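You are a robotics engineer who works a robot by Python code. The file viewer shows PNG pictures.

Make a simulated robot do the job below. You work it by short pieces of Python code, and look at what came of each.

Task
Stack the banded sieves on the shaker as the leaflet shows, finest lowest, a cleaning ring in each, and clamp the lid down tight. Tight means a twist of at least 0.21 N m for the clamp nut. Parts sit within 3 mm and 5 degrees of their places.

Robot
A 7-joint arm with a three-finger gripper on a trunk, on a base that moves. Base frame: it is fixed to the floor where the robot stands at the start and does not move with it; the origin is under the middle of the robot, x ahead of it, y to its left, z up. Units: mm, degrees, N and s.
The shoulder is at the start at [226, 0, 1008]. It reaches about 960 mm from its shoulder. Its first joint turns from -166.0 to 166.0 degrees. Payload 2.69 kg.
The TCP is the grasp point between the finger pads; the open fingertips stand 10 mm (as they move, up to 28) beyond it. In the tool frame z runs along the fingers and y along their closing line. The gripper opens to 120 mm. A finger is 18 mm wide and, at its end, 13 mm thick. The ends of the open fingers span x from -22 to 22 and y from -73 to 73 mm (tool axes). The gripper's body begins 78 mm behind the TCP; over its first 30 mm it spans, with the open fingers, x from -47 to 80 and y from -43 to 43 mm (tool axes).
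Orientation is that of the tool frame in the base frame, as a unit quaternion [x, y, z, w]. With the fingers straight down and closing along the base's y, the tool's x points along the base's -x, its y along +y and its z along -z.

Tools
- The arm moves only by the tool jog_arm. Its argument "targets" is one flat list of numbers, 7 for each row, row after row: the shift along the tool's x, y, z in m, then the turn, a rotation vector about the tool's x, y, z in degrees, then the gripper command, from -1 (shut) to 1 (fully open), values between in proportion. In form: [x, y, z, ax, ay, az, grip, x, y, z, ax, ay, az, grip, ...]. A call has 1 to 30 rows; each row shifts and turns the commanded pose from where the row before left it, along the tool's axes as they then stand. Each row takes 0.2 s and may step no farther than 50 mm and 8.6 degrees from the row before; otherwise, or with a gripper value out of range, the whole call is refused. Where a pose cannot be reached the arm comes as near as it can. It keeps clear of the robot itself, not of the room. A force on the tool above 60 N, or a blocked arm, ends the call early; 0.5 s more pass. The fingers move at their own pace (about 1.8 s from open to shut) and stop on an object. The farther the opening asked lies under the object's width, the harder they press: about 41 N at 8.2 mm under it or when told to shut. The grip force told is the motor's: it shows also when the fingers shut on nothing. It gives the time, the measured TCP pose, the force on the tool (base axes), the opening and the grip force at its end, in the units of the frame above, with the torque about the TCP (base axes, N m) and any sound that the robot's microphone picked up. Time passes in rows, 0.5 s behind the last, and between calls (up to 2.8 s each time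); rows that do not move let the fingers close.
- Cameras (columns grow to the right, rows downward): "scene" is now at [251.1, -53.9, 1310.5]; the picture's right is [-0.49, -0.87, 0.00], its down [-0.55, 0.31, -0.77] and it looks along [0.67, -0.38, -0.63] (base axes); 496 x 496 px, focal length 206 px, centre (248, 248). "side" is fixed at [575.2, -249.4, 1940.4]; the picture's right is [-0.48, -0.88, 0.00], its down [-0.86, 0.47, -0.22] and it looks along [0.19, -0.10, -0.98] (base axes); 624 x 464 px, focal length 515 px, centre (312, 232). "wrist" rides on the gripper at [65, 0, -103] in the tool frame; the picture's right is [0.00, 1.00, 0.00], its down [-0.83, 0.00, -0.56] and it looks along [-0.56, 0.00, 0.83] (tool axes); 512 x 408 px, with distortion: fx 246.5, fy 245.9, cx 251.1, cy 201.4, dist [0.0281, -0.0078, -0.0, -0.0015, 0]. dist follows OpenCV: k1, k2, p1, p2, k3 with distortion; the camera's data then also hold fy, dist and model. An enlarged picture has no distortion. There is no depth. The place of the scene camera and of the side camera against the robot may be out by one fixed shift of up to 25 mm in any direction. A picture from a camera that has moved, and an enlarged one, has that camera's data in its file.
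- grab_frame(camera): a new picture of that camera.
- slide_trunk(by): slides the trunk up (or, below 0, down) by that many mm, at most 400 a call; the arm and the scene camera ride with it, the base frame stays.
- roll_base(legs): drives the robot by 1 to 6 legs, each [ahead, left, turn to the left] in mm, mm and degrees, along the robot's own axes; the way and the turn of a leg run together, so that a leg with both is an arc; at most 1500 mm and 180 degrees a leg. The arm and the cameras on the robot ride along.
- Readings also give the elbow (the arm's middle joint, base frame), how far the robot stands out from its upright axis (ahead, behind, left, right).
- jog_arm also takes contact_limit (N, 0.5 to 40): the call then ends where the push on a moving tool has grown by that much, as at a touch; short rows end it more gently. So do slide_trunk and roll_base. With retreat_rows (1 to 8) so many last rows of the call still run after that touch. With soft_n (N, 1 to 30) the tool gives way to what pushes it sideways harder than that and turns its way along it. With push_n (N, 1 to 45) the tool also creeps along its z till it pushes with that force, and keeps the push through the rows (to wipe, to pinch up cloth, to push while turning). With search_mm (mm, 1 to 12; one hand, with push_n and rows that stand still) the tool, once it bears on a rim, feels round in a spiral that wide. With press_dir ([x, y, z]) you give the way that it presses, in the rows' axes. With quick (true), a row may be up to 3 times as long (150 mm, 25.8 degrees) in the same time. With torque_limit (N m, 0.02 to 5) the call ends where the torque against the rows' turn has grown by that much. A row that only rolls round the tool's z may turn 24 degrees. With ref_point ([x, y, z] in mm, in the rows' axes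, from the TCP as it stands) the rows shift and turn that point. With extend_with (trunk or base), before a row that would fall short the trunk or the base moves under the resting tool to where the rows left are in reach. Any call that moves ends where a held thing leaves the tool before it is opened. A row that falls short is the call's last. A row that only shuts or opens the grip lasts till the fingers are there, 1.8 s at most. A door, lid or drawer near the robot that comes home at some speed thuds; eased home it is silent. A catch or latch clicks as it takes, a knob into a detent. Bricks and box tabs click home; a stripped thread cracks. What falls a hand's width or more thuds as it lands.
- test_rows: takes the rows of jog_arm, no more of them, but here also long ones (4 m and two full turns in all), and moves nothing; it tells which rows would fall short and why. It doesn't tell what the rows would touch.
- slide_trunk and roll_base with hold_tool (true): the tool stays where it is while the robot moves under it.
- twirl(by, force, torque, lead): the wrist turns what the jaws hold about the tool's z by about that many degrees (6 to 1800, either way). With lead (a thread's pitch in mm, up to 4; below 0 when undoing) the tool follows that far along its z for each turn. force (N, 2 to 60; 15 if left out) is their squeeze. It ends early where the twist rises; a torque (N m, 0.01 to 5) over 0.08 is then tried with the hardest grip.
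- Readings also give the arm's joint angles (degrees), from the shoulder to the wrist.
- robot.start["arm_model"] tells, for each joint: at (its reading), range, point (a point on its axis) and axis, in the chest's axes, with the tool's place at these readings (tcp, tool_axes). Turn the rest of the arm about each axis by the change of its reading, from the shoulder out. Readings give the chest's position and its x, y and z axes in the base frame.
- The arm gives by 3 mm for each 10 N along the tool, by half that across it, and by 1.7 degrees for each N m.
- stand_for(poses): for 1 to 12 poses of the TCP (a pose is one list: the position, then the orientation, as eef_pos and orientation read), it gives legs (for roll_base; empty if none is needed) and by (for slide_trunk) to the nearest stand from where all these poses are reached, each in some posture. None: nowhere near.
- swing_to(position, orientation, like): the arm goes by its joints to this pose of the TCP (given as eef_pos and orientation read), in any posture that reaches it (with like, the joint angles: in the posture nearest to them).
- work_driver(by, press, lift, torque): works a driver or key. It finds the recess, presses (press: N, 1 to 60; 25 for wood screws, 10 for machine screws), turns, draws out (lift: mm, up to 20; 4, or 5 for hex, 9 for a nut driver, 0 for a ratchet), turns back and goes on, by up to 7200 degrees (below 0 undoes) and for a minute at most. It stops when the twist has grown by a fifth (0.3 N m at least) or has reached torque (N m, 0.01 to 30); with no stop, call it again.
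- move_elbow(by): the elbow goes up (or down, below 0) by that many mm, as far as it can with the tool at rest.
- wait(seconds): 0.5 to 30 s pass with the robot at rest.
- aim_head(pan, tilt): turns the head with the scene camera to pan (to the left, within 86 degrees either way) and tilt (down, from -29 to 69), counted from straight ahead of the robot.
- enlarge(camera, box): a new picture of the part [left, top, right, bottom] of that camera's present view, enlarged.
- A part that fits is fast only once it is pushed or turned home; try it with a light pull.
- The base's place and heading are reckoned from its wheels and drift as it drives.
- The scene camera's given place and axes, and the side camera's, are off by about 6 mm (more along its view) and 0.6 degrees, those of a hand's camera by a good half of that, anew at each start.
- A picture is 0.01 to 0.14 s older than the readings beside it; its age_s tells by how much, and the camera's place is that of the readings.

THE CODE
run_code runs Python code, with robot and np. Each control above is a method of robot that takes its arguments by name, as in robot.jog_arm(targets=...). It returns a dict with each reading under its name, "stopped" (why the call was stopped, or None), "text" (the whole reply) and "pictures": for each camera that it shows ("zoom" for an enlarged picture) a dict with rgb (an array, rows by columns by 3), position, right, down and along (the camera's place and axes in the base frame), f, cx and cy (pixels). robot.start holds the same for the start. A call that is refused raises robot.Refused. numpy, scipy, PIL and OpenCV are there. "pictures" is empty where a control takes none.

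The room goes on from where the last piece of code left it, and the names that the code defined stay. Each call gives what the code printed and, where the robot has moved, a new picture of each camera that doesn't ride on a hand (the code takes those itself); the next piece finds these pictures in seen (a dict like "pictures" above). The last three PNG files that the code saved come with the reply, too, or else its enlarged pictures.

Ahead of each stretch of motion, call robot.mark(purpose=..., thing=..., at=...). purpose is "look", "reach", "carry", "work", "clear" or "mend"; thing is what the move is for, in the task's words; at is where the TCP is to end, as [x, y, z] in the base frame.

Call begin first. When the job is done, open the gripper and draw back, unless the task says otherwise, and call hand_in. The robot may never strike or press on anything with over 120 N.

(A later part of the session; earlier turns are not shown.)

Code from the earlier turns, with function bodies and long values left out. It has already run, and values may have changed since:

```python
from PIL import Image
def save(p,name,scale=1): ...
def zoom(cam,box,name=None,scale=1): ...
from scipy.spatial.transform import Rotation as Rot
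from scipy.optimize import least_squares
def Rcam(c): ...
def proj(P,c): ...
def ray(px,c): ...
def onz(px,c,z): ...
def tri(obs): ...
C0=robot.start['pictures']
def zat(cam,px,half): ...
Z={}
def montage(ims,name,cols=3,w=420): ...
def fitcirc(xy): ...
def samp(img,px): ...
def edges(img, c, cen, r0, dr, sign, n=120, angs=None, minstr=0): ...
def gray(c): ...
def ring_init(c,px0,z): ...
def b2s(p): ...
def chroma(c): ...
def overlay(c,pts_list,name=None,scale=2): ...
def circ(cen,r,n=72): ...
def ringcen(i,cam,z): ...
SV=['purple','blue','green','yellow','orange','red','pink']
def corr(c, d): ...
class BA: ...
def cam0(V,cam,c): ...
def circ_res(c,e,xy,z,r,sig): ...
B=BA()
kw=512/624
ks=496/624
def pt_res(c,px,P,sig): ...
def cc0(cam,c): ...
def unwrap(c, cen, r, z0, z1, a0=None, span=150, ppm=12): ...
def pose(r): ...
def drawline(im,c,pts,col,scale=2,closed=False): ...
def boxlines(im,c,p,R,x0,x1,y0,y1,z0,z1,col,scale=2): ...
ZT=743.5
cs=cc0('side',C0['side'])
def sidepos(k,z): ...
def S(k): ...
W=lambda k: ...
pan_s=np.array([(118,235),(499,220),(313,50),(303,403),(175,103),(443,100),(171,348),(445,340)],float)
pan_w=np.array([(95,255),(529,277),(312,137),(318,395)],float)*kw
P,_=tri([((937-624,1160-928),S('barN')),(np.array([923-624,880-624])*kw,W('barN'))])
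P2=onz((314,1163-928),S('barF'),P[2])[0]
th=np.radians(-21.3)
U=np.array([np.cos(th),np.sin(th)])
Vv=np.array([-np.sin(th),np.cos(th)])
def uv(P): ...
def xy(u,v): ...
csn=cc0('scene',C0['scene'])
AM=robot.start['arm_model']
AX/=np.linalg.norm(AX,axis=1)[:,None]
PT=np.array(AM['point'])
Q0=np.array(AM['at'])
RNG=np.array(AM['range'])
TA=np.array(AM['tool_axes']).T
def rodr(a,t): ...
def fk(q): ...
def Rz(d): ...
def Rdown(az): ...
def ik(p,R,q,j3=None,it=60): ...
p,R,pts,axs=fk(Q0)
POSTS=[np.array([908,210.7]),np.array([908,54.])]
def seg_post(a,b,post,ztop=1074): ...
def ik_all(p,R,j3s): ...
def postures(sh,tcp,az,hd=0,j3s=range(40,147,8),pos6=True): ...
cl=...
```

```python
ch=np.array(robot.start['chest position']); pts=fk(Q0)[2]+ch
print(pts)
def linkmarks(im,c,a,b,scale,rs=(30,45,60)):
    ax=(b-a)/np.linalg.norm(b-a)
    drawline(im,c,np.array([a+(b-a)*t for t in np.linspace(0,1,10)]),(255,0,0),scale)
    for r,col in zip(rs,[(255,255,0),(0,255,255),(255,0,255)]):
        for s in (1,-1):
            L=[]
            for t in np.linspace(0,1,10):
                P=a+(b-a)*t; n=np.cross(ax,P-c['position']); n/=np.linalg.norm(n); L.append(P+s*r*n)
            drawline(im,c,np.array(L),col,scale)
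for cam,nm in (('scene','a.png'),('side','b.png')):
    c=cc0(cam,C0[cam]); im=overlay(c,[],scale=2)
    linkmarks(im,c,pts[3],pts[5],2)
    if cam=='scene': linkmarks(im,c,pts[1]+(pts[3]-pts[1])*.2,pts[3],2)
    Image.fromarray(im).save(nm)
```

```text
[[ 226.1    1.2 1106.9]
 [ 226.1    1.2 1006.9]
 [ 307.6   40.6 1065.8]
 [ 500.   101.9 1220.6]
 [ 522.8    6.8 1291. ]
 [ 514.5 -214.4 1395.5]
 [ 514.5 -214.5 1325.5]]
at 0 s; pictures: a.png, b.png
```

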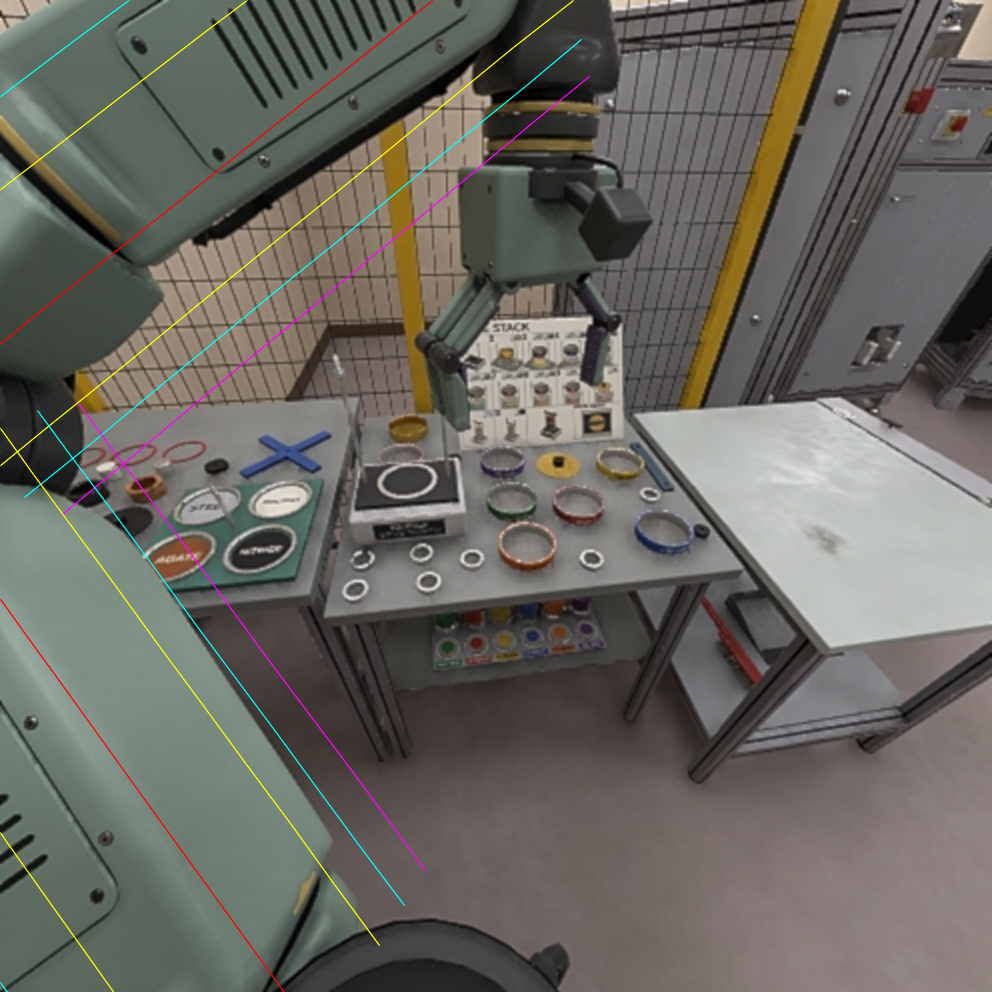

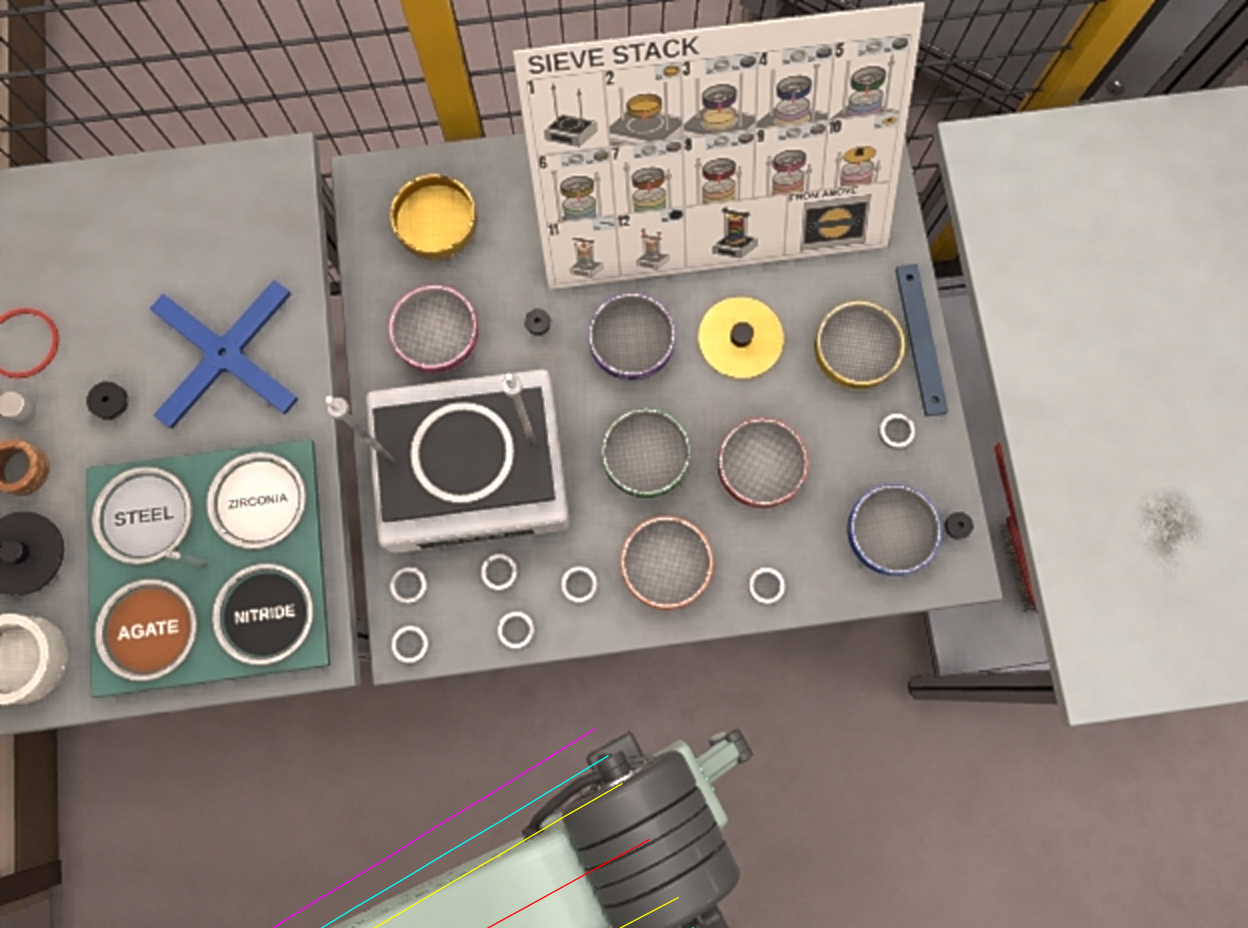

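```python
def t2(a,b):
    P,e=tri([(a,cs),(b,csn)]); return uv(P).round(0),round(P[2]),np.round(e,1)
print('right table corner',t2((535,362),(413,326)),t2((470,62),(315.5,207)))
print('right table foot',uv(onz((348,389),csn,0)))
print('peg',t2((85.5,278),(103,243)))
def report(sh,items,az=225,j3s=range(48,147,8)):
    for nm,t in items:
        ps=postures(sh,t,az,j3s=j3s)
        print(nm,round(np.hypot(t[0]-sh[0],t[1]-sh[1])),' '.join('%d:z%d/c%d'%(j3,e[2],cl) for j3,q,e,cl in ps), '| j7',[int(q[6]) for _,q,_,_ in ps[:1]+ps[-1:]], 'j4',[int(q[3]) for _,q,_,_ in ps[:1]])
def T(k,z=768): return [*uv(B.v[k][:2]),z]
items=[('seat',[908,132,847]),('above',[908,132,1113])]+[(k,T(k)) for k in SV]+[('ring%d'%i,T('ring%d'%i)) for i in range(7)]+[('nutA',[1075,35,775]),('lid',[1025,-206,780]),('bar',[995,-422,773]),('nutB',[763,-420,775]),('pL',[908,211,1090]),('pR',[908,54,1090])]
for sh in ([470,-130,1010],[500,-190,1010]):
    print(sh); report(sh,items)
```

```text
right table corner (array([ 524., -517.]), 705, array([1.3, 1.3])) (array([1289., -507.]), 723, array([5., 5.]))
right table foot [[ 555.17 -547.22]]
peg (array([818., 424.]), 912, array([4.1, 4.1]))
[470, -130, 1010]
seat 510 72:z967/c76 80:z1020/c76 88:z1075/c76 96:z1127/c78 104:z1173/c78 | j7 [115, 122] j4 [100]
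above 510 72:z1195/c258 | j7 [124, 124] j4 [75]
purple 572 64:z881/c55 72:z914/c47 80:z952/c41 88:z993/c39 96:z1036/c39 104:z1076/c43 112:z1112/c49 120:z1143/c58 128:z1167/c69 136:z1187/c82 | j7 [102, 111] j4 [86]
blue 365 80:z875/c139 88:z968/c116 96:z1071/c118 104:z1157/c167 | j7 [36, 36] j4 [130]
green 429 80:z905/c99 88:z979/c97 96:z1057/c97 104:z1128/c100 112:z1182/c104 | j7 [85, 89] j4 [118]
yellow 564 64:z876/c159 72:z910/c141 80:z949/c128 88:z992/c122 96:z1037/c123 104:z1079/c132 112:z1116/c152 120:z1147/c181 128:z1172/c212 | j7 [74, 78] j4 [88]
orange 299 88:z950/c193 96:z1089/c192 104:z1194/c194 | j7 [74, 76] j4 [142]
red 402 80:z893/c149 88:z975/c141 96:z1063/c142 104:z1139/c151 112:z1196/c172 | j7 [64, 68] j4 [123]
pink 674 48:z913/c73 56:z927/c75 64:z943/c71 72:z961/c67 80:z980/c65 88:z1000/c63 96:z1021/c64 104:z1041/c65 112:z1060/c68 120:z1077/c72 128:z1092/c77 136:z1105/c70 144:z1116/c62 | j7 [140, 144] j4 [53]
ring0 465 72:z864/c129 80:z919/c129 88:z983/c129 96:z1051/c129 104:z1113/c129 112:z1163/c129 | j7 [132, 132] j4 [111]
ring1 428 80:z904/c196 88:z979/c196 96:z1058/c196 104:z1128/c196 112:z1183/c196 | j7 [133, 136] j4 [118]
ring2 395 80:z889/c141 88:z974/c141 96:z1064/c141 104:z1143/c141 | j7 [112, 113] j4 [125]
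ring3 336 88:z961/c201 96:z1078/c201 104:z1172/c201 | j7 [111, 113] j4 [135]
ring4 323 88:z958/c156 96:z1081/c156 104:z1179/c156 | j7 [94, 97] j4 [138]
ring5 261  | j7 [] j4 []
ring6 479 72:z871/c152 80:z923/c130 88:z985/c118 96:z1049/c120 104:z1108/c139 112:z1156/c180 120:z1194/c223 | j7 [54, 59] j4 [108]
nutA 627 56:z895/c6 64:z917/c13 72:z943/c18 80:z972/c22 88:z1002/c23 96:z1033/c23 104:z1063/c20 112:z1090/c16 120:z1114/c9 128:z1135/c3 136:z1151/c10 144:z1165/c21 | j7 [121, 130] j4 [70]
lid 560 64:z884/c114 72:z919/c103 80:z959/c94 88:z1003/c91 96:z1048/c93 104:z1090/c99 112:z1127/c113 120:z1158/c133 128:z1183/c153 | j7 [87, 93] j4 [89]
bar 601 56:z876/c222 64:z901/c203 72:z930/c188 80:z963/c177 88:z999/c172 96:z1035/c174 104:z1070/c181 112:z1102/c197 120:z1129/c219 128:z1152/c244 136:z1170/c270 144:z1184/c296 | j7 [74, 83] j4 [78]
nutB 412 80:z909/c161 88:z989/c144 96:z1073/c150 104:z1145/c190 | j7 [30, 32] j4 [121]
pL 555 72:z1165/c225 80:z1192/c233 | j7 [135, 137] j4 [67]
pR 475 72:z1203/c236 | j7 [112, 112] j4 [87]
[500, -190, 1010]
seat 520 72:z969/c78 80:z1019/c78 88:z1072/c78 96:z1123/c78 104:z1167/c78 | j7 [123, 130] j4 [98]
above 520 72:z1191/c257 | j7 [132, 132] j4 [73]
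purple 551 64:z870/c68 72:z905/c60 80:z946/c54 88:z991/c51 96:z1038/c51 104:z1083/c55 112:z1122/c62 120:z1154/c71 128:z1180/c84 | j7 [107, 112] j4 [91]
blue 308 88:z953/c121 96:z1086/c124 104:z1189/c197 | j7 [35, 37] j4 [140]
green 412 80:z897/c108 88:z976/c106 96:z1061/c106 104:z864/c126 104:z1135/c109 112:z1191/c113 | j7 [92, 96] j4 [121]
yellow 515 72:z888/c142 80:z935/c125 88:z988/c117 96:z1043/c118 104:z1095/c131 112:z868/c405 112:z1139/c162 120:z1174/c200 | j7 [71, 75] j4 [100]
orange 287 88:z945/c194 96:z1092/c194 104:z1201/c194 | j7 [86, 88] j4 [144]
red 365 80:z875/c169 88:z968/c160 96:z1071/c160 104:z1157/c171 | j7 [70, 70] j4 [130]
pink 676 48:z915/c53 56:z929/c59 64:z944/c64 72:z962/c69 80:z981/c71 88:z1001/c72 96:z1020/c72 104:z1040/c70 112:z1058/c67 120:z1075/c62 128:z1090/c57 136:z1103/c50 144:z1114/c42 | j7 [146, 150] j4 [52]
ring0 494 72:z878/c129 80:z929/c129 88:z986/c129 96:z1047/c129 104:z1102/c129 112:z1149/c129 120:z1185/c129 | j7 [142, 146] j4 [104]
ring1 464 72:z863/c196 80:z918/c196 88:z983/c196 96:z1051/c196 104:z1113/c196 112:z1164/c196 | j7 [146, 147] j4 [111]
ring2 413 80:z898/c141 88:z977/c141 96:z1060/c141 104:z1134/c141 112:z1190/c141 | j7 [123, 127] j4 [121]
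ring3 361 80:z872/c201 88:z967/c201 96:z1072/c201 104:z1159/c201 | j7 [125, 125] j4 [131]
ring4 333 88:z960/c156 96:z1079/c156 104:z1174/c156 | j7 [107, 109] j4 [136]
ring5 224  | j7 [] j4 []
ring6 425 80:z903/c132 88:z978/c116 96:z1058/c118 104:z870/c425 104:z1129/c149 112:z1184/c202 | j7 [52, 55] j4 [119]
nutA 617 56:z888/c8 64:z912/c1 72:z939/c6 80:z969/c8 88:z1002/c10 96:z1034/c9 104:z1066/c7 112:z1095/c3 120:z1120/c4 128:z1141/c13 136:z1159/c24 144:z1173/c36 | j7 [126, 135] j4 [73]
lid 525 72:z904/c113 80:z950/c104 88:z1002/c100 96:z1054/c102 104:z1103/c110 112:z1145/c128 120:z1178/c150 | j7 [87, 92] j4 [98]
bar 547 64:z871/c201 72:z907/c180 80:z949/c164 88:z996/c157 96:z1044/c159 104:z1089/c171 112:z1128/c197 120:z1160/c229 128:z1186/c262 | j7 [69, 74] j4 [93]
nutB 349 80:z881/c165 88:z983/c139 96:z1092/c150 104:z1179/c214 | j7 [29, 30] j4 [133]
pL 572 80:z1184/c231 88:z1207/c237 | j7 [146, 148] j4 [62]
pR 475 72:z1202/c236 | j7 [120, 120] j4 [87]
at 0 s; pictures: none, as the robot has not moved
```

```python
def links(q,Rb,ch):
    _,_,pts,axs=fk(q); pts=pts@Rb.T+ch; axs=axs@Rb.T
    ua=axs[2]*np.sign(axs[2]@(pts[3]-pts[1])); fa=axs[4]*np.sign(axs[4]@(pts[5]-pts[3]))
    return [(pts[1],pts[1]+ua*330,55,55),(pts[3]-axs[3]*25,pts[3]+axs[3]*25,50,50),(pts[5]-fa*340,pts[5],52,38),(pts[5]-axs[5]*25,pts[5]+axs[5]*25,42,42)]
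def clear_links(L,posts=None):
    best=1e9; t=np.linspace(0,1,30)
    for a,b,r0,r1 in L:
        P=a+(b-a)*t[:,None]; r=r0+(r1-r0)*t
        for u,v,zt,rr in (posts or [(908,210.7,1074,4),(908,54,1074,4),(908,210.7,1049,9),(908,54,1049,9),(818,424,915,5)]):
            best=min(best,np.min(np.hypot(np.maximum(np.hypot(P[:,0]-u,P[:,1]-v)-rr,0),np.maximum(P[:,2]-zt,0))-r))
    return best
def postures(sh,tcp,az,hd=0,j3s=range(40,147,8)):
    Rb=Rz(hd); ch=np.array(sh)-Rb@[100,0,0]; out=[]
    for q in ik_all(Rb.T@(np.array(tcp)-ch),Rb.T@Rdown(az),j3s):
        if q[5]*q[2]<0 or q[1]<0: continue
        out.append((q[2],q,fk(q)[2][3]@Rb.T+ch,clear_links(links(q,Rb,ch))))
    return out
items=[('seat',[908,132,847]),('purple',T('purple')),('pink',T('pink')),('nutA',[1075,35,775])]
for sh in ([460,-130,1030],[480,-230,1030],[510,-310,1030],[560,-60,1030],[580,-200,1030],[575,300,1030]):
    print(sh); report(sh,items+([('pan',[1226,146,765])] if sh[1]>-100 else []),j3s=[80,90,100,110,120,126,132,138,144])
```

```text
[460, -130, 1030]
seat 519 80:z1018/c9 90:z1085/c9 100:z1148/c9 110:z1199/c8 | j7 [115, 123] j4 [98]
purple 581 80:z958/c-24 90:z1007/c-28 100:z1057/c-28 110:z1103/c-20 120:z1142/c-5 126:z1162/c5 132:z1178/c18 138:z1192/c30 144:z1203/c42 | j7 [99, 115] j4 [84]
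pink 683 80:z992/c0 90:z1014/c-1 100:z1037/c0 110:z1058/c2 120:z1078/c7 126:z1088/c12 132:z1098/c17 138:z1107/c23 144:z1114/c22 | j7 [135, 145] j4 [49]
nutA 637 80:z981/c-20 90:z1016/c-17 100:z1052/c-18 110:z1085/c-22 120:z1115/c-25 126:z1130/c-30 132:z1144/c-29 138:z1156/c-24 144:z1165/c-17 | j7 [116, 130] j4 [67]
[480, -230, 1030]
seat 561 80:z1021/c7 90:z1076/c7 100:z1129/c7 110:z1175/c7 120:z1210/c7 | j7 [130, 141] j4 [88]
purple 580 80:z958/c6 90:z1007/c1 100:z1058/c2 110:z1104/c8 120:z1143/c22 126:z1162/c32 132:z1179/c42 138:z1193/c53 144:z1204/c63 | j7 [109, 125] j4 [84]
pink 714 80:z1006/c-11 90:z1016/c-10 100:z1026/c-10 110:z1035/c-12 120:z1044/c-16 126:z1049/c-19 132:z1053/c-22 138:z1057/c-25 144:z1061/c-29 | j7 [153, 159] j4 [28]
nutA 651 80:z985/c-45 90:z1017/c-45 100:z1049/c-45 110:z1079/c-44 120:z1106/c-39 126:z1120/c-34 132:z1132/c-26 138:z1143/c-17 144:z1152/c-8 | j7 [128, 140] j4 [62]
[510, -310, 1030]
seat 595 80:z1024/c8 90:z1071/c8 100:z1115/c8 110:z1155/c8 120:z1187/c9 126:z1203/c9 | j7 [142, 154] j4 [79]
purple 579 80:z957/c30 90:z1007/c27 100:z1058/c27 110:z1104/c32 120:z1144/c45 126:z1163/c54 132:z1180/c62 138:z1193/c72 144:z1205/c81 | j7 [118, 134] j4 [84]
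pink 738  | j7 [] j4 []
nutA 662 80:z989/c-26 90:z1017/c-28 100:z1046/c-27 110:z1074/c-23 120:z1098/c-15 126:z1111/c-8 132:z1123/c-2 138:z1133/c4 144:z1142/c11 | j7 [137, 149] j4 [58]
[560, -60, 1030]
seat 397 80:z1018/c13 90:z1129/c12 100:z1222/c11 | j7 [101, 109] j4 [123]
purple 479 80:z920/c-26 90:z995/c-18 100:z1075/c-19 110:z1143/c-19 120:z1195/c0 | j7 [81, 85] j4 [108]
pink 564 80:z952/c-43 90:z1006/c-39 100:z1060/c-39 110:z1110/c-41 120:z1152/c-29 126:z1172/c-14 132:z1189/c0 138:z1203/c11 | j7 [115, 128] j4 [88]
nutA 524 80:z945/c-17 90:z1009/c-23 100:z1074/c-21 110:z1133/c0 120:z1178/c27 126:z1200/c25 | j7 [97, 105] j4 [98]
pan 697 80:z995/c-13 90:z1013/c-16 100:z1031/c-15 110:z1048/c-10 120:z1064/c2 126:z1072/c5 132:z1080/c0 138:z1087/c-3 144:z1093/c-6 | j7 [131, 139] j4 [41]
[580, -200, 1030]
seat 467 80:z1016/c8 90:z1100/c8 100:z1175/c7 | j7 [124, 129] j4 [110]
purple 476 80:z918/c-29 90:z995/c-36 100:z1075/c-37 110:z1145/c-22 120:z1197/c9 | j7 [98, 102] j4 [108]
pink 615 80:z969/c-4 90:z1010/c-7 100:z1051/c-6 110:z1090/c-1 120:z1123/c10 126:z1141/c18 132:z1156/c26 138:z1168/c31 144:z1179/c27 | j7 [134, 148] j4 [74]
nutA 548 80:z953/c-15 90:z1011/c-11 100:z1070/c-12 110:z1123/c-14 120:z1166/c-15 126:z1186/c-8 132:z1203/c0 | j7 [115, 126] j4 [92]
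[575, 300, 1030]
seat 373 80:z1021/c-41 90:z1145/c-17 | j7 [43, 46] j4 [128]
purple 596 80:z963/c-3 90:z1008/c7 100:z1055/c4 110:z1098/c1 120:z1134/c6 126:z1153/c16 132:z1169/c29 138:z1182/c26 144:z1193/c24 | j7 [57, 72] j4 [80]
pink 523 80:z938/c-12 90:z1001/c42 100:z1067/c80 110:z1126/c75 120:z1173/c70 126:z1195/c66 | j7 [72, 79] j4 [98]
nutA 566 80:z959/c19 90:z1012/c48 100:z1066/c46 110:z1115/c44 120:z1156/c41 126:z1176/c43 132:z1193/c47 138:z1206/c52 | j7 [64, 77] j4 [88]
pan 669 80:z985/c39 90:z1011/c59 100:z1038/c82 110:z1064/c75 120:z1087/c64 126:z1100/c58 132:z1111/c52 138:z1120/c46 144:z1129/c42 | j7 [94, 105] j4 [55]
at 0 s; pictures: none, as the robot has not moved
```

```python
cw=cc0('wrist',C0['wrist'])
for p in [(465,114),(425,153),(511,135),(511,58)]: print('wrist',p,uv(onz(p,cw,0)[0]).round(0))
for p in [(28,368),(29,428),(30,440),(0,455),(28,463)]: print('side',p,uv(onz(p,cs,0)[0]).round(0))
a=zoom('wrist',[340,0,512,200]); b=zoom('side',[0,300,220,464])
montage([a['rgb'],b['rgb']],'a.png',2,624)
```

```text
wrist (465, 114) [ 420. 1053.]
wrist (425, 153) [ 651. 1024.]
wrist (511, 135) [ 415. 1354.]
wrist (511, 58) [ 170. 1042.]
side (28, 368) [ 685. 1022.]
side (29, 428) [ 477. 1022.]
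side (30, 440) [ 437. 1019.]
side (0, 455) [ 401. 1124.]
side (28, 463) [ 361. 1027.]
at 0 s; pictures: a.png
```

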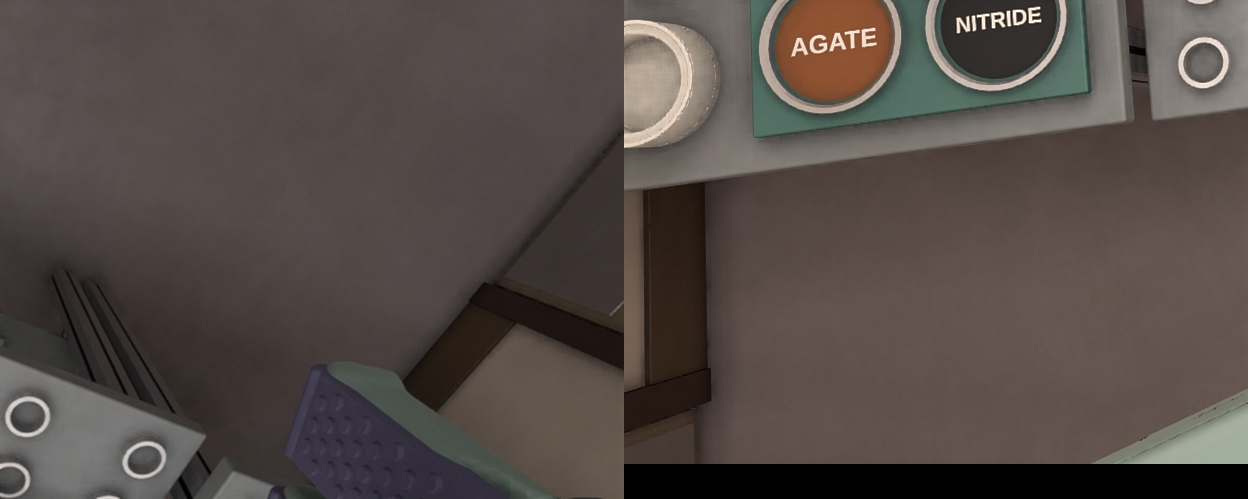

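```python
LOG=[]
def show(r,tag=''):
    global LAST
    LAST=r; LOG.append((tag,r))
    p,R=pose(r)
    print(tag,'stop:',r['stopped'],'| t',r['time'],'tcp',p,'uv',uv(p),'az',round(np.degrees(np.arctan2(R[1,0],R[0,0]))+21.3,1)%360,'tilt',np.degrees(R[:2,2]).round(2),'\n  F',r['wrist_force'],'T',r['ft_torque'],'w',r['width'],'gf',r['grip_force'],'\n  q',r['joint angles'],'elbow',uv(r['elbow']).round(0),r['elbow'][2],'chest',r['chest position'],'base',r['robot x, y, heading'])
    return r
robot.mark(purpose='reach',thing='pan',at=[1195,-309,767])
r=show(robot.roll_base(legs=[[402,241,-21.3]]),'rollA'); print(r['text']); print(uv(r['robot x, y, heading'][:2]))
```

```text
rollA stop: None | t 3.1 tcp [ 824.5 -231.7 1161.3] uv [852.34  83.63] az 179.9 tilt [0. 0.] 
  F [0.3, 0.3, 0.4] T [0.0, 0.03, 0.01] w 120.2 gf 0.1 
  q [-25.8, 123.0, 53.6, 97.0, 48.3, 115.2, 87.8] elbow [840. 400.] 1220.7 chest [541.3, 111.9, 1008.2] base [423.2, 156.0, -21.3]
time: 3.1
eef_pos: [824.5, -231.7, 1161.3]
orientation: [0.186, 0.983, 0.0, 0.0]
wrist_force: [0.3, 0.3, 0.4]
ft_torque: [0.0, 0.03, 0.01]
width: 120.2
grip_force: 0.1
joint angles: [-25.8, 123.0, 53.6, 97.0, 48.3, 115.2, 87.8]
elbow: [927.6, 67.7, 1220.7]
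trunk travel left (down, up): [-585.0, 28.0]
robot x, y, heading: [423.2, 156.0, -21.3]
stands out: [585.0, 306.0, 306.0, 306.0]
chest position: [541.3, 111.9, 1008.2]
chest axes: [[0.9306, -0.366, -0.0002], [0.366, 0.9306, -0.0001], [0.0002, 0.0, 1.0]]
head pan, tilt: [-29.6, 39.4]
[337.62 299.07]
at 3 s; pictures: scene, side
```

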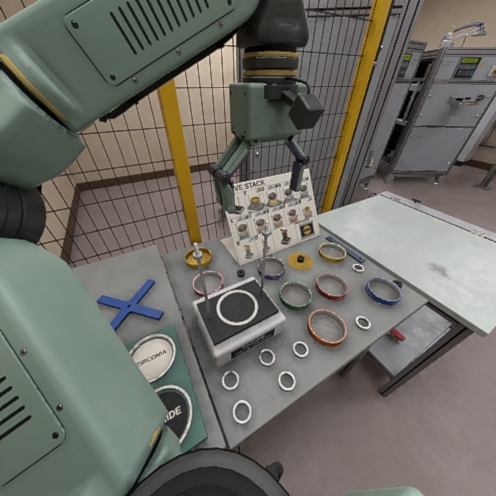

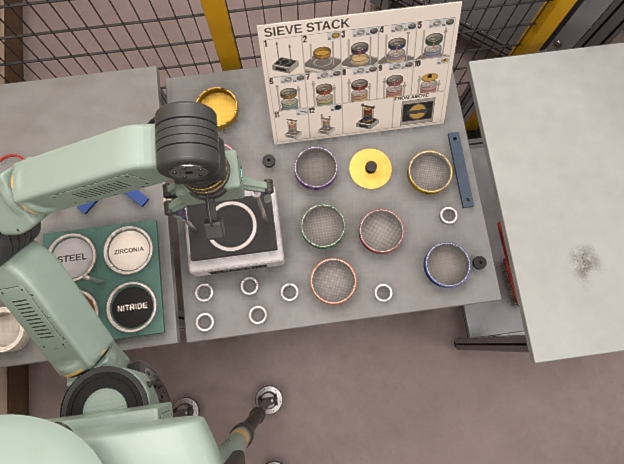

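```python
STAND='A'; BASEC={'A':np.array(r['robot x, y, heading'][:2]),'0':np.zeros(2)}
B.var('drift0',[0,0,0]); B.var('driftA',[0,0,0],[10,10,1])
def w_of(V,st):  # reported -> world
    d=V['drift'+st]; R=Rz(d[2]); c=np.r_[BASEC[st],0]; return R, c+np.r_[d[:2],0]-R@c
def camw(V,c,st=None,view=None):
    st=st or STAND
    o=corr(c,V['wrist']); R,t=w_of(V,st)
    if view is not None: o=corr(o,V[view])
    o['position']=R@o['position']+t
    for k in ('right','down','along'): o[k]=R@o[k]
    return o
g=robot.grab_frame(camera='wrist')['pictures']['wrist']
c=camw(B.v,g)
B.var('pan',[1195.3,-309.2]); B.var('zp',770.5); B.var('rp',[51.0])
pl=[proj(circ([*B.v[k],B.v['zs'][0]],49.7),c) for k in SV+['pan']]+[proj(circ([*B.v['ring%d'%i],755.5],20,24),c) for i in range(7)]+[proj(circ(B.v['seat'],56),c)]
overlay(g,[np.vstack(pl)],'a.png',2.4)
```

```text
at 3 s; pictures: a.png
```

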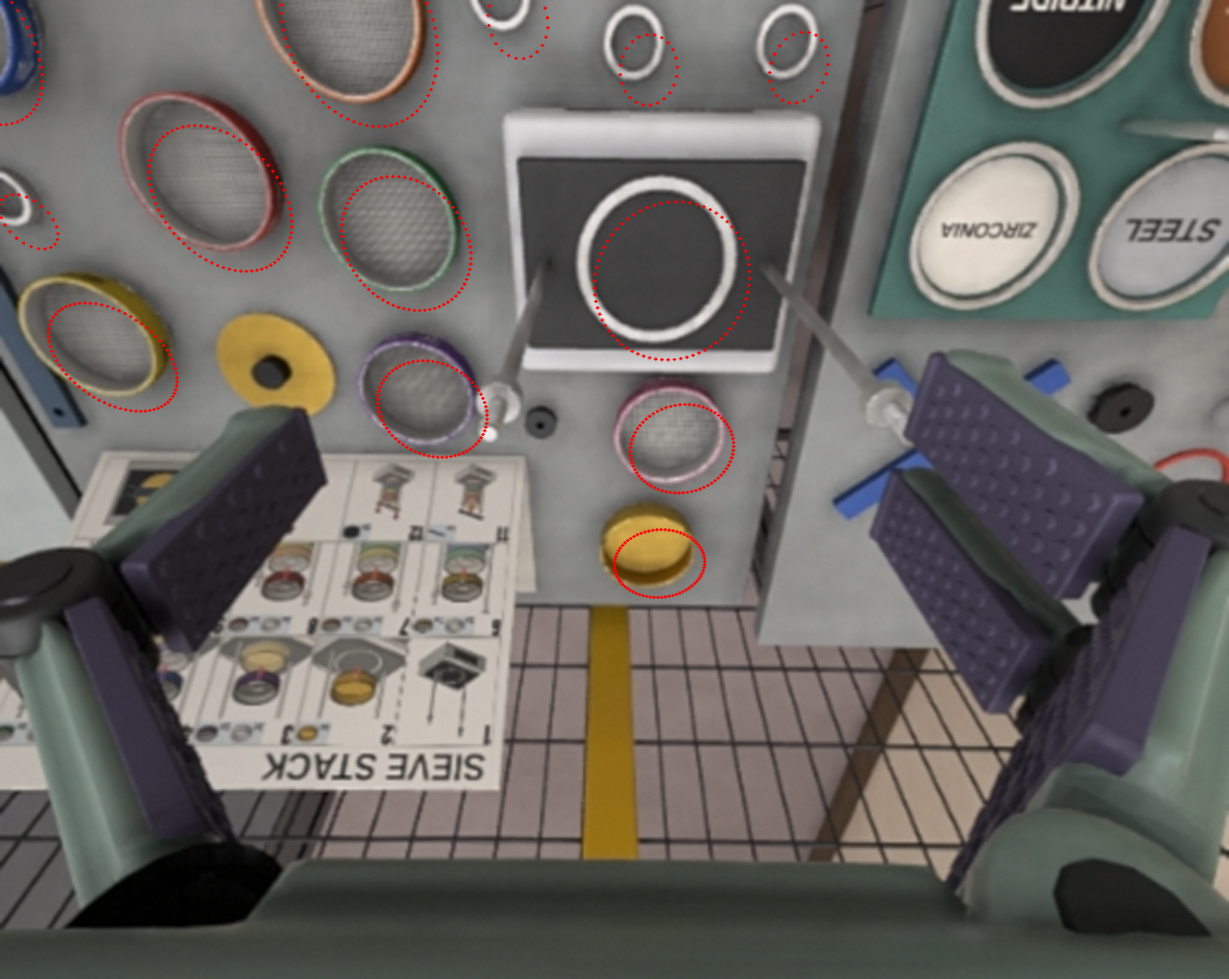

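```python
def rough_drift(g,picks,scale):
    def f(d):
        V=dict(B.v); V['drift'+STAND]=d; c=camw(V,g)
        return np.concatenate([proj(P,c)[0]-np.array(px)/scale for P,px in picks])
    s=least_squares(f,B.v['drift'+STAND]); B.v['drift'+STAND]=s.x; print(s.x,s.fun)
V=B.v
rough_drift(g,[([*V['ring2'],755.5],(633,43)),([*V['ring0'],755.5],(787,42)),([*V['pink'],772.4],(668,438)),([*V['green'],772.4],(387,222)),([*V['red'],772.4],(196,173))],2.4)
def inside(px,m=3): return (px[:,0]>m)&(px[:,0]<512-m)&(px[:,1]>m)&(px[:,1]<408-m)
def zcirc(cen,r,g=None):
    c=camw(B.v,g or GW); pp=proj(circ(cen,r*1.12),c); pp=pp[inside(pp)]
    lo,hi=pp.min(0),pp.max(0); half=max((hi-lo)[0],(hi-lo)[1]*512/408)/2+2
    return zat('wrist',(lo+hi)/2,min(max(half,25),255))
def robust_edges(img,c,cen,r,sign,drs=(3,1.2),tol=0.4,minstr=0.2,angs=None,fixr=True):
    cen=np.array(cen,float)
    for dr in drs:
        e,st=edges(img,c,cen,r,dr,sign,minstr=minstr,angs=angs)
        e=e[st>0.3*np.median(st)]
        P=onz(e,c,cen[2])[:,:2]
        f=least_squares(lambda p:np.r_[np.linalg.norm(P-p[:2],axis=1)-p[2],(p[2]-r)*(2 if fixr else 0)],[*cen[:2],r],loss='cauchy',f_scale=0.2)
        cen[:2]=f.x[:2]; rr=f.x[2]
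    d=np.abs(np.linalg.norm(P-cen[:2],axis=1)-rr)
    return e[d<tol],cen,rr
NV=[0]
def newview():
    global GW,VIEW,IMS
    GW=robot.grab_frame(camera='wrist')['pictures']['wrist']; NV[0]+=1; VIEW='view%d'%NV[0]; IMS=[]
    B.var(VIEW,np.zeros(6),[.25,.25,.25,.04,.04,.04]); return GW
def addcirc(name,z0,e,getter,sig=.5,n=24):
    st,view=STAND,VIEW; e=e[np.linspace(0,len(e)-1,min(n,len(e))).astype(int)]
    def o(V):
        xy_,z,r=getter(V); return circ_res(camw(V,z0,st,view),e,xy_,z,r,sig)
    B.obs.append(((name,view),o))
def see(k,drs=(3,1.2),angs=None):
    V=B.v
    if k in SV: get=lambda V:(V[k],V['zs'][0],V['rs'][0]); fn,sg=chroma,1
    elif k.startswith('ring'): get=lambda V:(V[k],V['zr'][0],V['rr'][0]); fn,sg=gray,-1
    elif k=='seat': get=lambda V:(V[k][:2],V[k][2],V[k][3]); fn,sg=gray,-1
    xy_,z,r=get(V); z0=zcirc([*xy_,z],r+2); c=camw(V,z0)
    e,cen,rr=robust_edges(fn(z0),c,[*xy_,z],r,sg,drs,angs=angs)
    print(k,'off',cen[:2]-xy_,'r',round(rr,2),'n',len(e)); IMS.append(overlay(z0,[e],scale=1)); addcirc(k,z0,e,get)
newview()
for k in ['ring0','ring2','seat','pink','green','red','yellow','purple','orange']: see(k)
Z['A','pR']=zat('wrist',(206,172),16); Z['A','pL']=zat('wrist',(372,171),18)
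montage(IMS,'a.png',3,420); montage([Z['A','pR']['rgb'],Z['A','pL']['rgb']],'b.png',2,512)
```

```text
[14.46  0.39  0.71] [ 0.36 -0.24 -0.01  0.17 -0.18 -0.38 -0.15  0.25 -0.09  0.13]
ring0 off [-0.3  -0.25] r 19.94 n 120
ring2 off [ 0.26 -0.41] r 19.97 n 120
seat off [0.79 0.32] r 55.97 n 120
pink off [0.66 1.39] r 49.59 n 120
green off [ 1.78 -0.36] r 49.83 n 120
red off [ 2.39 -0.92] r 49.77 n 120
yellow off [ 3.72 -0.52] r 49.65 n 120
purple off [2.05 0.55] r 49.67 n 120
orange off [ 1.25 -1.11] r 49.66 n 62
at 3 s; pictures: a.png, b.png
```

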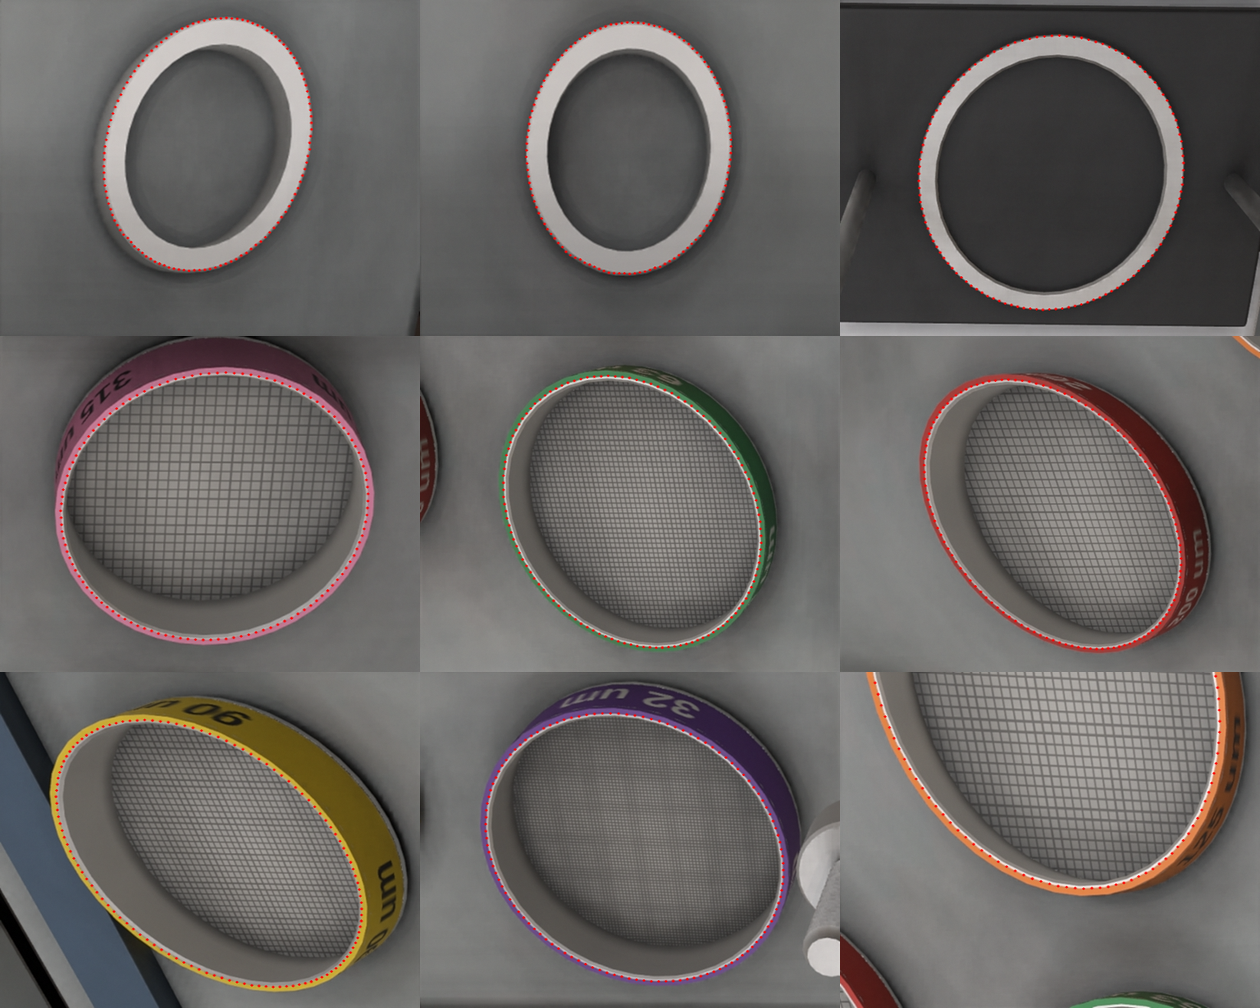

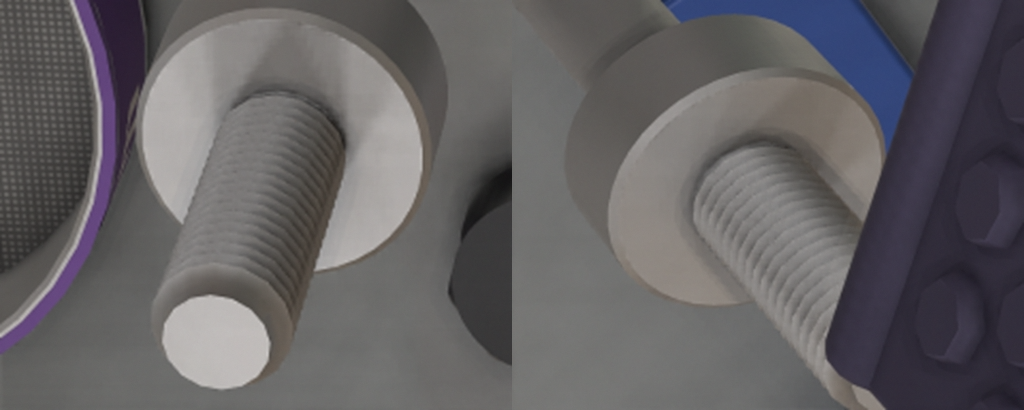

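```python
class Rec(dict):
    def __init__(s,*a): super().__init__(*a); s.used=set()
    def __getitem__(s,k): s.used.add(k); return dict.__getitem__(s,k)
def solve2(s,fixed=(),iters=8):
    deps=[]
    for _,o in s.obs:
        V=Rec(s.v); o(V); deps.append([n for n in V.used if n not in fixed])
    names=[n for n in s.v if n not in fixed]; sl={}; i=0
    for n in names: sl[n]=slice(i,i+len(s.v[n])); i+=len(s.v[n])
    for it in range(iters):
        H=np.eye(i)*1e-8; gr=np.zeros(i); cost=0
        for (_,o),dp in zip(s.obs,deps):
            if not dp: continue
            r0=np.ravel(o(s.v)); cols=[]; idx=[]
            for n in dp:
                for j in range(len(s.v[n])):
                    V=dict(s.v); V[n]=s.v[n].copy(); V[n][j]+=1e-3
                    cols.append((np.ravel(o(V))-r0)/1e-3); idx.append(sl[n].start+j)
            J=np.array(cols).T; w=1/np.sqrt(1+(r0/2)**2); idx=np.array(idx)
            H[np.ix_(idx,idx)]+=J.T@(J*w[:,None]); gr[idx]+=J.T@(w*r0); cost+=np.sum(w*r0**2)
        for n,(m,sg) in s.pri.items():
            if n in sl:
                k=np.arange(sl[n].start,sl[n].stop); H[k,k]+=1/sg**2; gr[k]+=(s.v[n]-m)/sg**2
        dx=-np.linalg.solve(H,gr)
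        for n in names: s.v[n]=s.v[n]+dx[sl[n]]
        if np.abs(dx).max()<0.02: break
    sd_=np.sqrt(np.diag(np.linalg.inv(H))); s.sd={n:sd_[sl[n]] for n in names}
    return cost
def addpt(name,z0,px,getter,sig=.2):
    st,view=STAND,VIEW
    B.obs.append(((name,view),lambda V:pt_res(camw(V,z0,st,view),np.array(px,float),getter(V),sig)))
addpt('pRtop',Z['A','pR'],(217,342),lambda V:np.r_[V['pR'],V['pz'][0]],.15)
addpt('pRcol',Z['A','pR'],(283,144),lambda V:np.r_[V['pR'],V['pz'][1]],.2)
addpt('pLcol',Z['A','pL'],(237,190),lambda V:np.r_[V['pL'],V['pz'][1]],.3)
solve2(B,fixed=['drift0','pan','zp','rp'])
V=B.v
e,cen,rr=robust_edges(gray(S('pan')),S('pan'),[*V['pan'],770.5],51,-1,drs=(2,1)); print(cen,rr,len(e)); i1=overlay(S('pan'),[e],scale=1)
B.obs.append((('pan','side'),lambda V,e=e[::4],c=Z['side','pan']:circ_res(cam0(V,'side',c),e,V['pan'],V['zp'][0],V['rp'][0],.6)))
z0=zcirc([*V['pan'],770.5],53); c=camw(V,z0)
e,cen,rr=robust_edges(gray(z0),c,[*V['pan'],770.5],51,-1,drs=(2.5,1)); print(cen,rr,len(e))
addcirc('pan',z0,e,lambda V:(V['pan'],V['zp'][0],V['rp'][0]))
montage([i1,overlay(z0,[e],scale=1)],'a.png',2,624)
print(solve2(B,fixed=['drift0']))
def pv(*ns):
    for n in ns: print(n,B.v[n],B.sd.get(n))
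pv('wrist','driftA','zr','zs','seat','pan','zp','rp','pz','pL','pR',VIEW)
print({k:round(float(np.sqrt(np.mean(o(B.v)**2))),2) for k,o in B.obs[-14:]})
```

```text
[1194.38 -309.26  770.5 ] 50.80524106908831 118
[1194.52 -309.64  770.5 ] 50.87890049861302 100
119.41779497196517
wrist [-0.11 -0.18 -1.08 -0.26 -0.2  -0.23] [1.97 1.97 3.81 0.03 0.1  0.15]
driftA [15.8   2.82  0.34] [1.18 1.49 0.04]
zr [755.82] [3.59]
zs [772.81] [3.58]
seat [ 894.06 -206.33  827.22   56.02] [2.89 2.43 3.53 0.14]
pan [1193.33 -309.15] [3.31 3.09]
zp [772.39] [3.67]
rp [50.72] [0.16]
pz [1073.79 1049.23] [3.4  3.41]
pL [ 922.67 -133.51] [2.93 2.49]
pR [ 865.8  -279.53] [2.87 2.38]
view1 [ 0.01 -0.09  0.15 -0.03  0.02  0.01] [0.25 0.23 0.2  0.03 0.03 0.04]
{('ring0', 'view1'): 0.2, ('ring2', 'view1'): 0.23, ('seat', 'view1'): 0.23, ('pink', 'view1'): 0.2, ('green', 'view1'): 0.31, ('red', 'view1'): 0.17, ('yellow', 'view1'): 0.2, ('purple', 'view1'): 0.1, ('orange', 'view1'): 0.22, ('pRtop', 'view1'): 0.42, ('pRcol', 'view1'): 0.13, ('pLcol', 'view1'): 0.45, ('pan', 'side'): 0.2, ('pan', 'view1'): 0.24}
at 3 s; pictures: a.png
```

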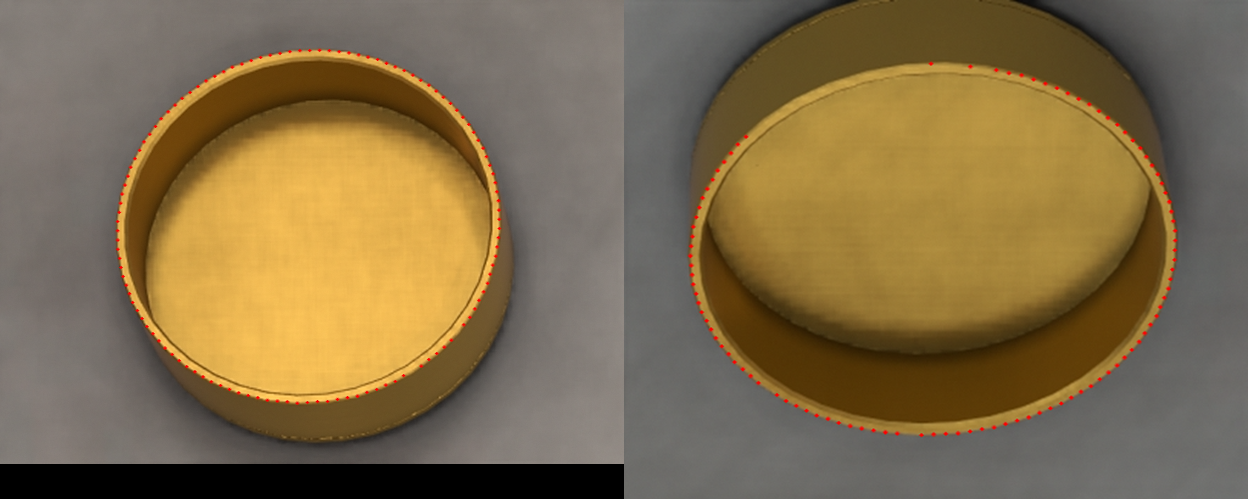

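```python
def camtool(c,r=None,V=None):
    p,R=pose(r or LAST); o=corr(c,(V or B.v)['wrist']); o['position']=R.T@(o['position']-p)
    for k in ('right','down','along'): o[k]=R.T@o[k]
    return o
fa=zoom('wrist',[30,150,190,278]); fb=zoom('wrist',[320,135,512,300])
for z0,nm in ((fa,'a.png'),(fb,'b.png')):
    c=camtool(z0); im=overlay(z0,[],scale=2.4)
    for (x0,x1,y) in ((-9,9,-60.1),(4,22,60.1),(-22,-4,60.1)):
        drawline(im,c,np.array([[x0,y,10],[x1,y,10],[x1,y,-25],[x0,y,-25]]),(255,255,0),2.4,True)
    Image.fromarray(im).save(nm)
print(c['position'],Rcam(c))
```

```text
[  66.07    1.54 -103.39] [[ 0.01  1.    0.01]
 [-0.83  0.01 -0.56]
 [-0.56 -0.    0.83]]
at 3 s; pictures: a.png, b.png
```

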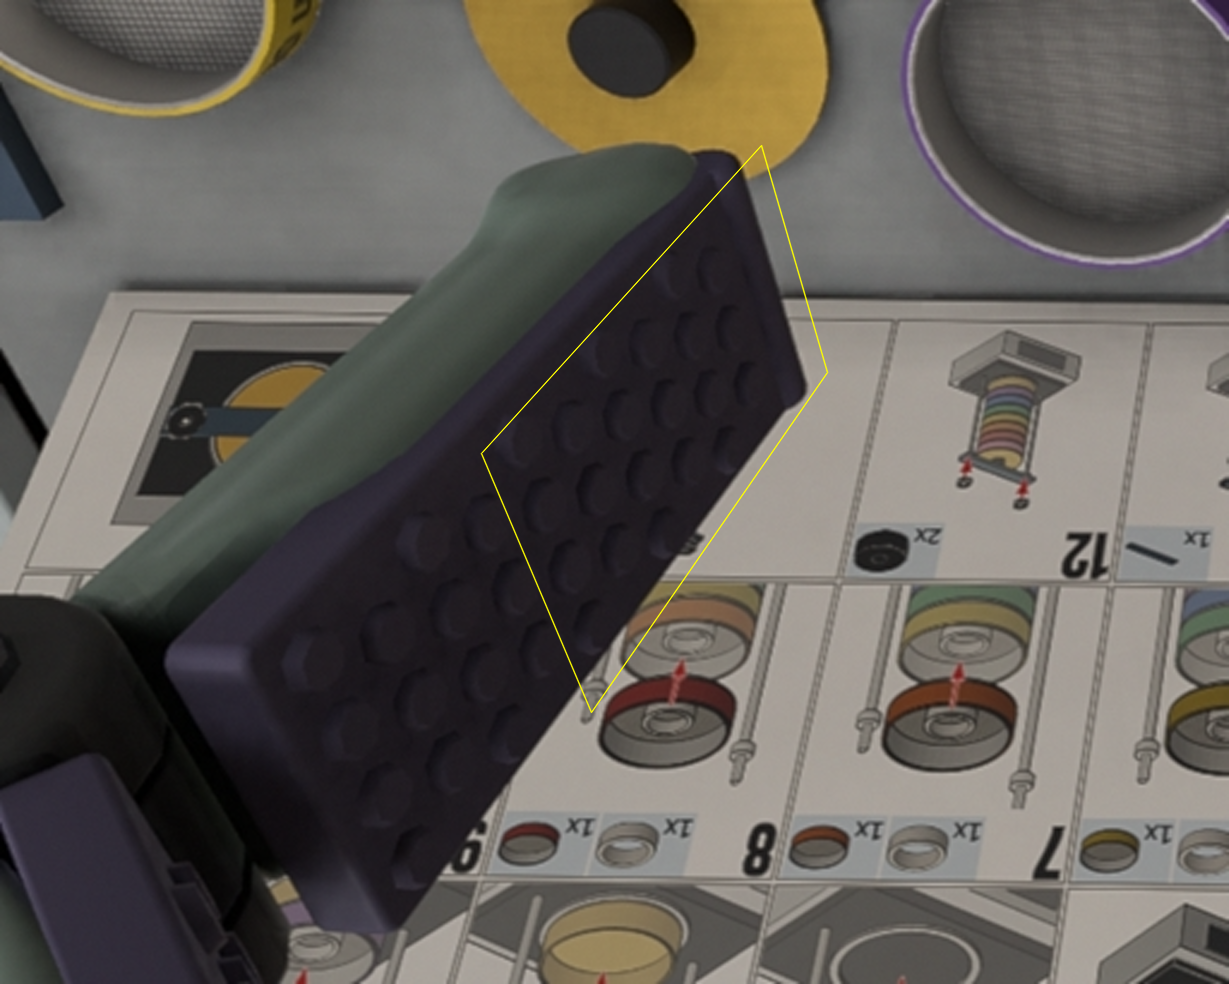

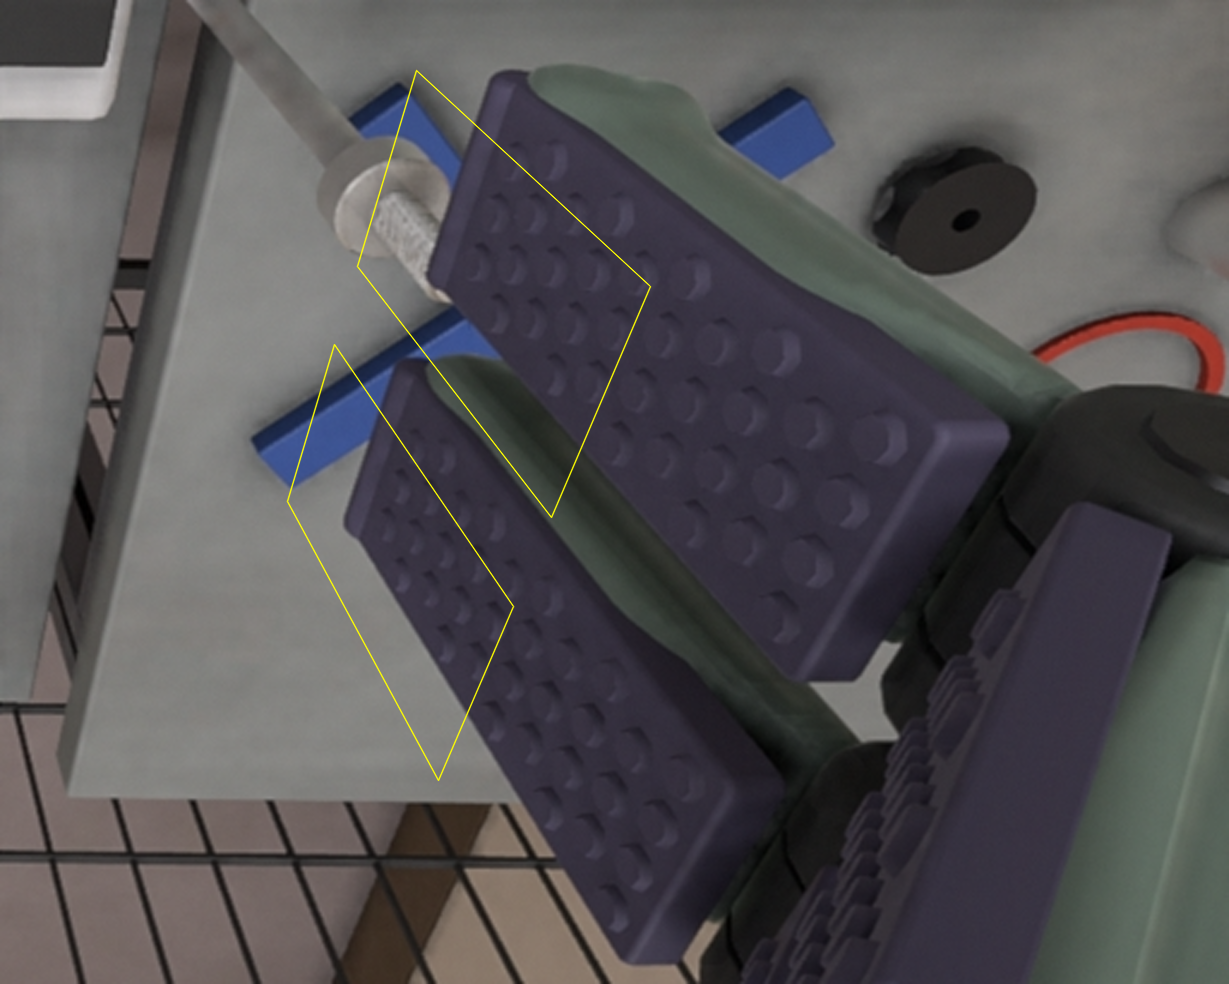

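```python
tips=[(fa,(740,153),(9,-60.1,10)),(fa,(809,402),(-9,-60.1,10)),(fb,(497,70),(22,60.1,10)),(fb,(425,283),(4,60.1,10)),(fb,(399,357),(-4,60.1,10)),(fb,(341,530),(-22,60.1,10))]
def f(x,free):
    out=[]
    for z0,px,P in tips:
        c=camtool(z0); c['position']=x[:3]; P=np.array(P,float); P[1]+=np.sign(P[1])*(x[3] if free else 0)
        out.append(proj(P,c)[0]*2.4-px)
    return np.concatenate(out)
for free in (0,1):
    s=least_squares(f,[65,0,-103,0],args=(free,)); print(s.x,s.fun.round(0))
for i in range(3):
    r_=robot.grab_frame(camera='wrist'); print(r_['pictures']['wrist']['position'],r_['pictures']['wrist']['along']*100,r_['text'][:200])
q=np.array(LAST['joint angles']); CA=np.array(LAST['chest axes']).T; print(CA@fk(q)[0]+LAST['chest position'],LAST['eef_pos'])
sp=camw(B.v,GW); print(sp['position'])
```

```text
[ 63.32  -0.65 -96.22   0.  ] [-2.  5.  1. -5. -2.  2.  1. -3. -0.  5.  4. -4.]
[ 62.39  -0.64 -94.6   -0.95] [-2.  3.  2. -3. -1. -2.  1. -3. -1.  6.  2. -0.]
[ 764.3 -206.3 1263.9] [ 51.66 -20.19 -83.21] taken
[ 764.3 -206.3 1263.9] [ 51.66 -20.19 -83.21] taken
[ 764.3 -206.3 1263.9] [ 51.66 -20.19 -83.21] taken
[ 824.03 -231.07 1161.57] [824.5, -231.7, 1161.3]
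[ 781.5  -201.29 1264.69]
at 3 s; pictures: none, as the robot has not moved
```

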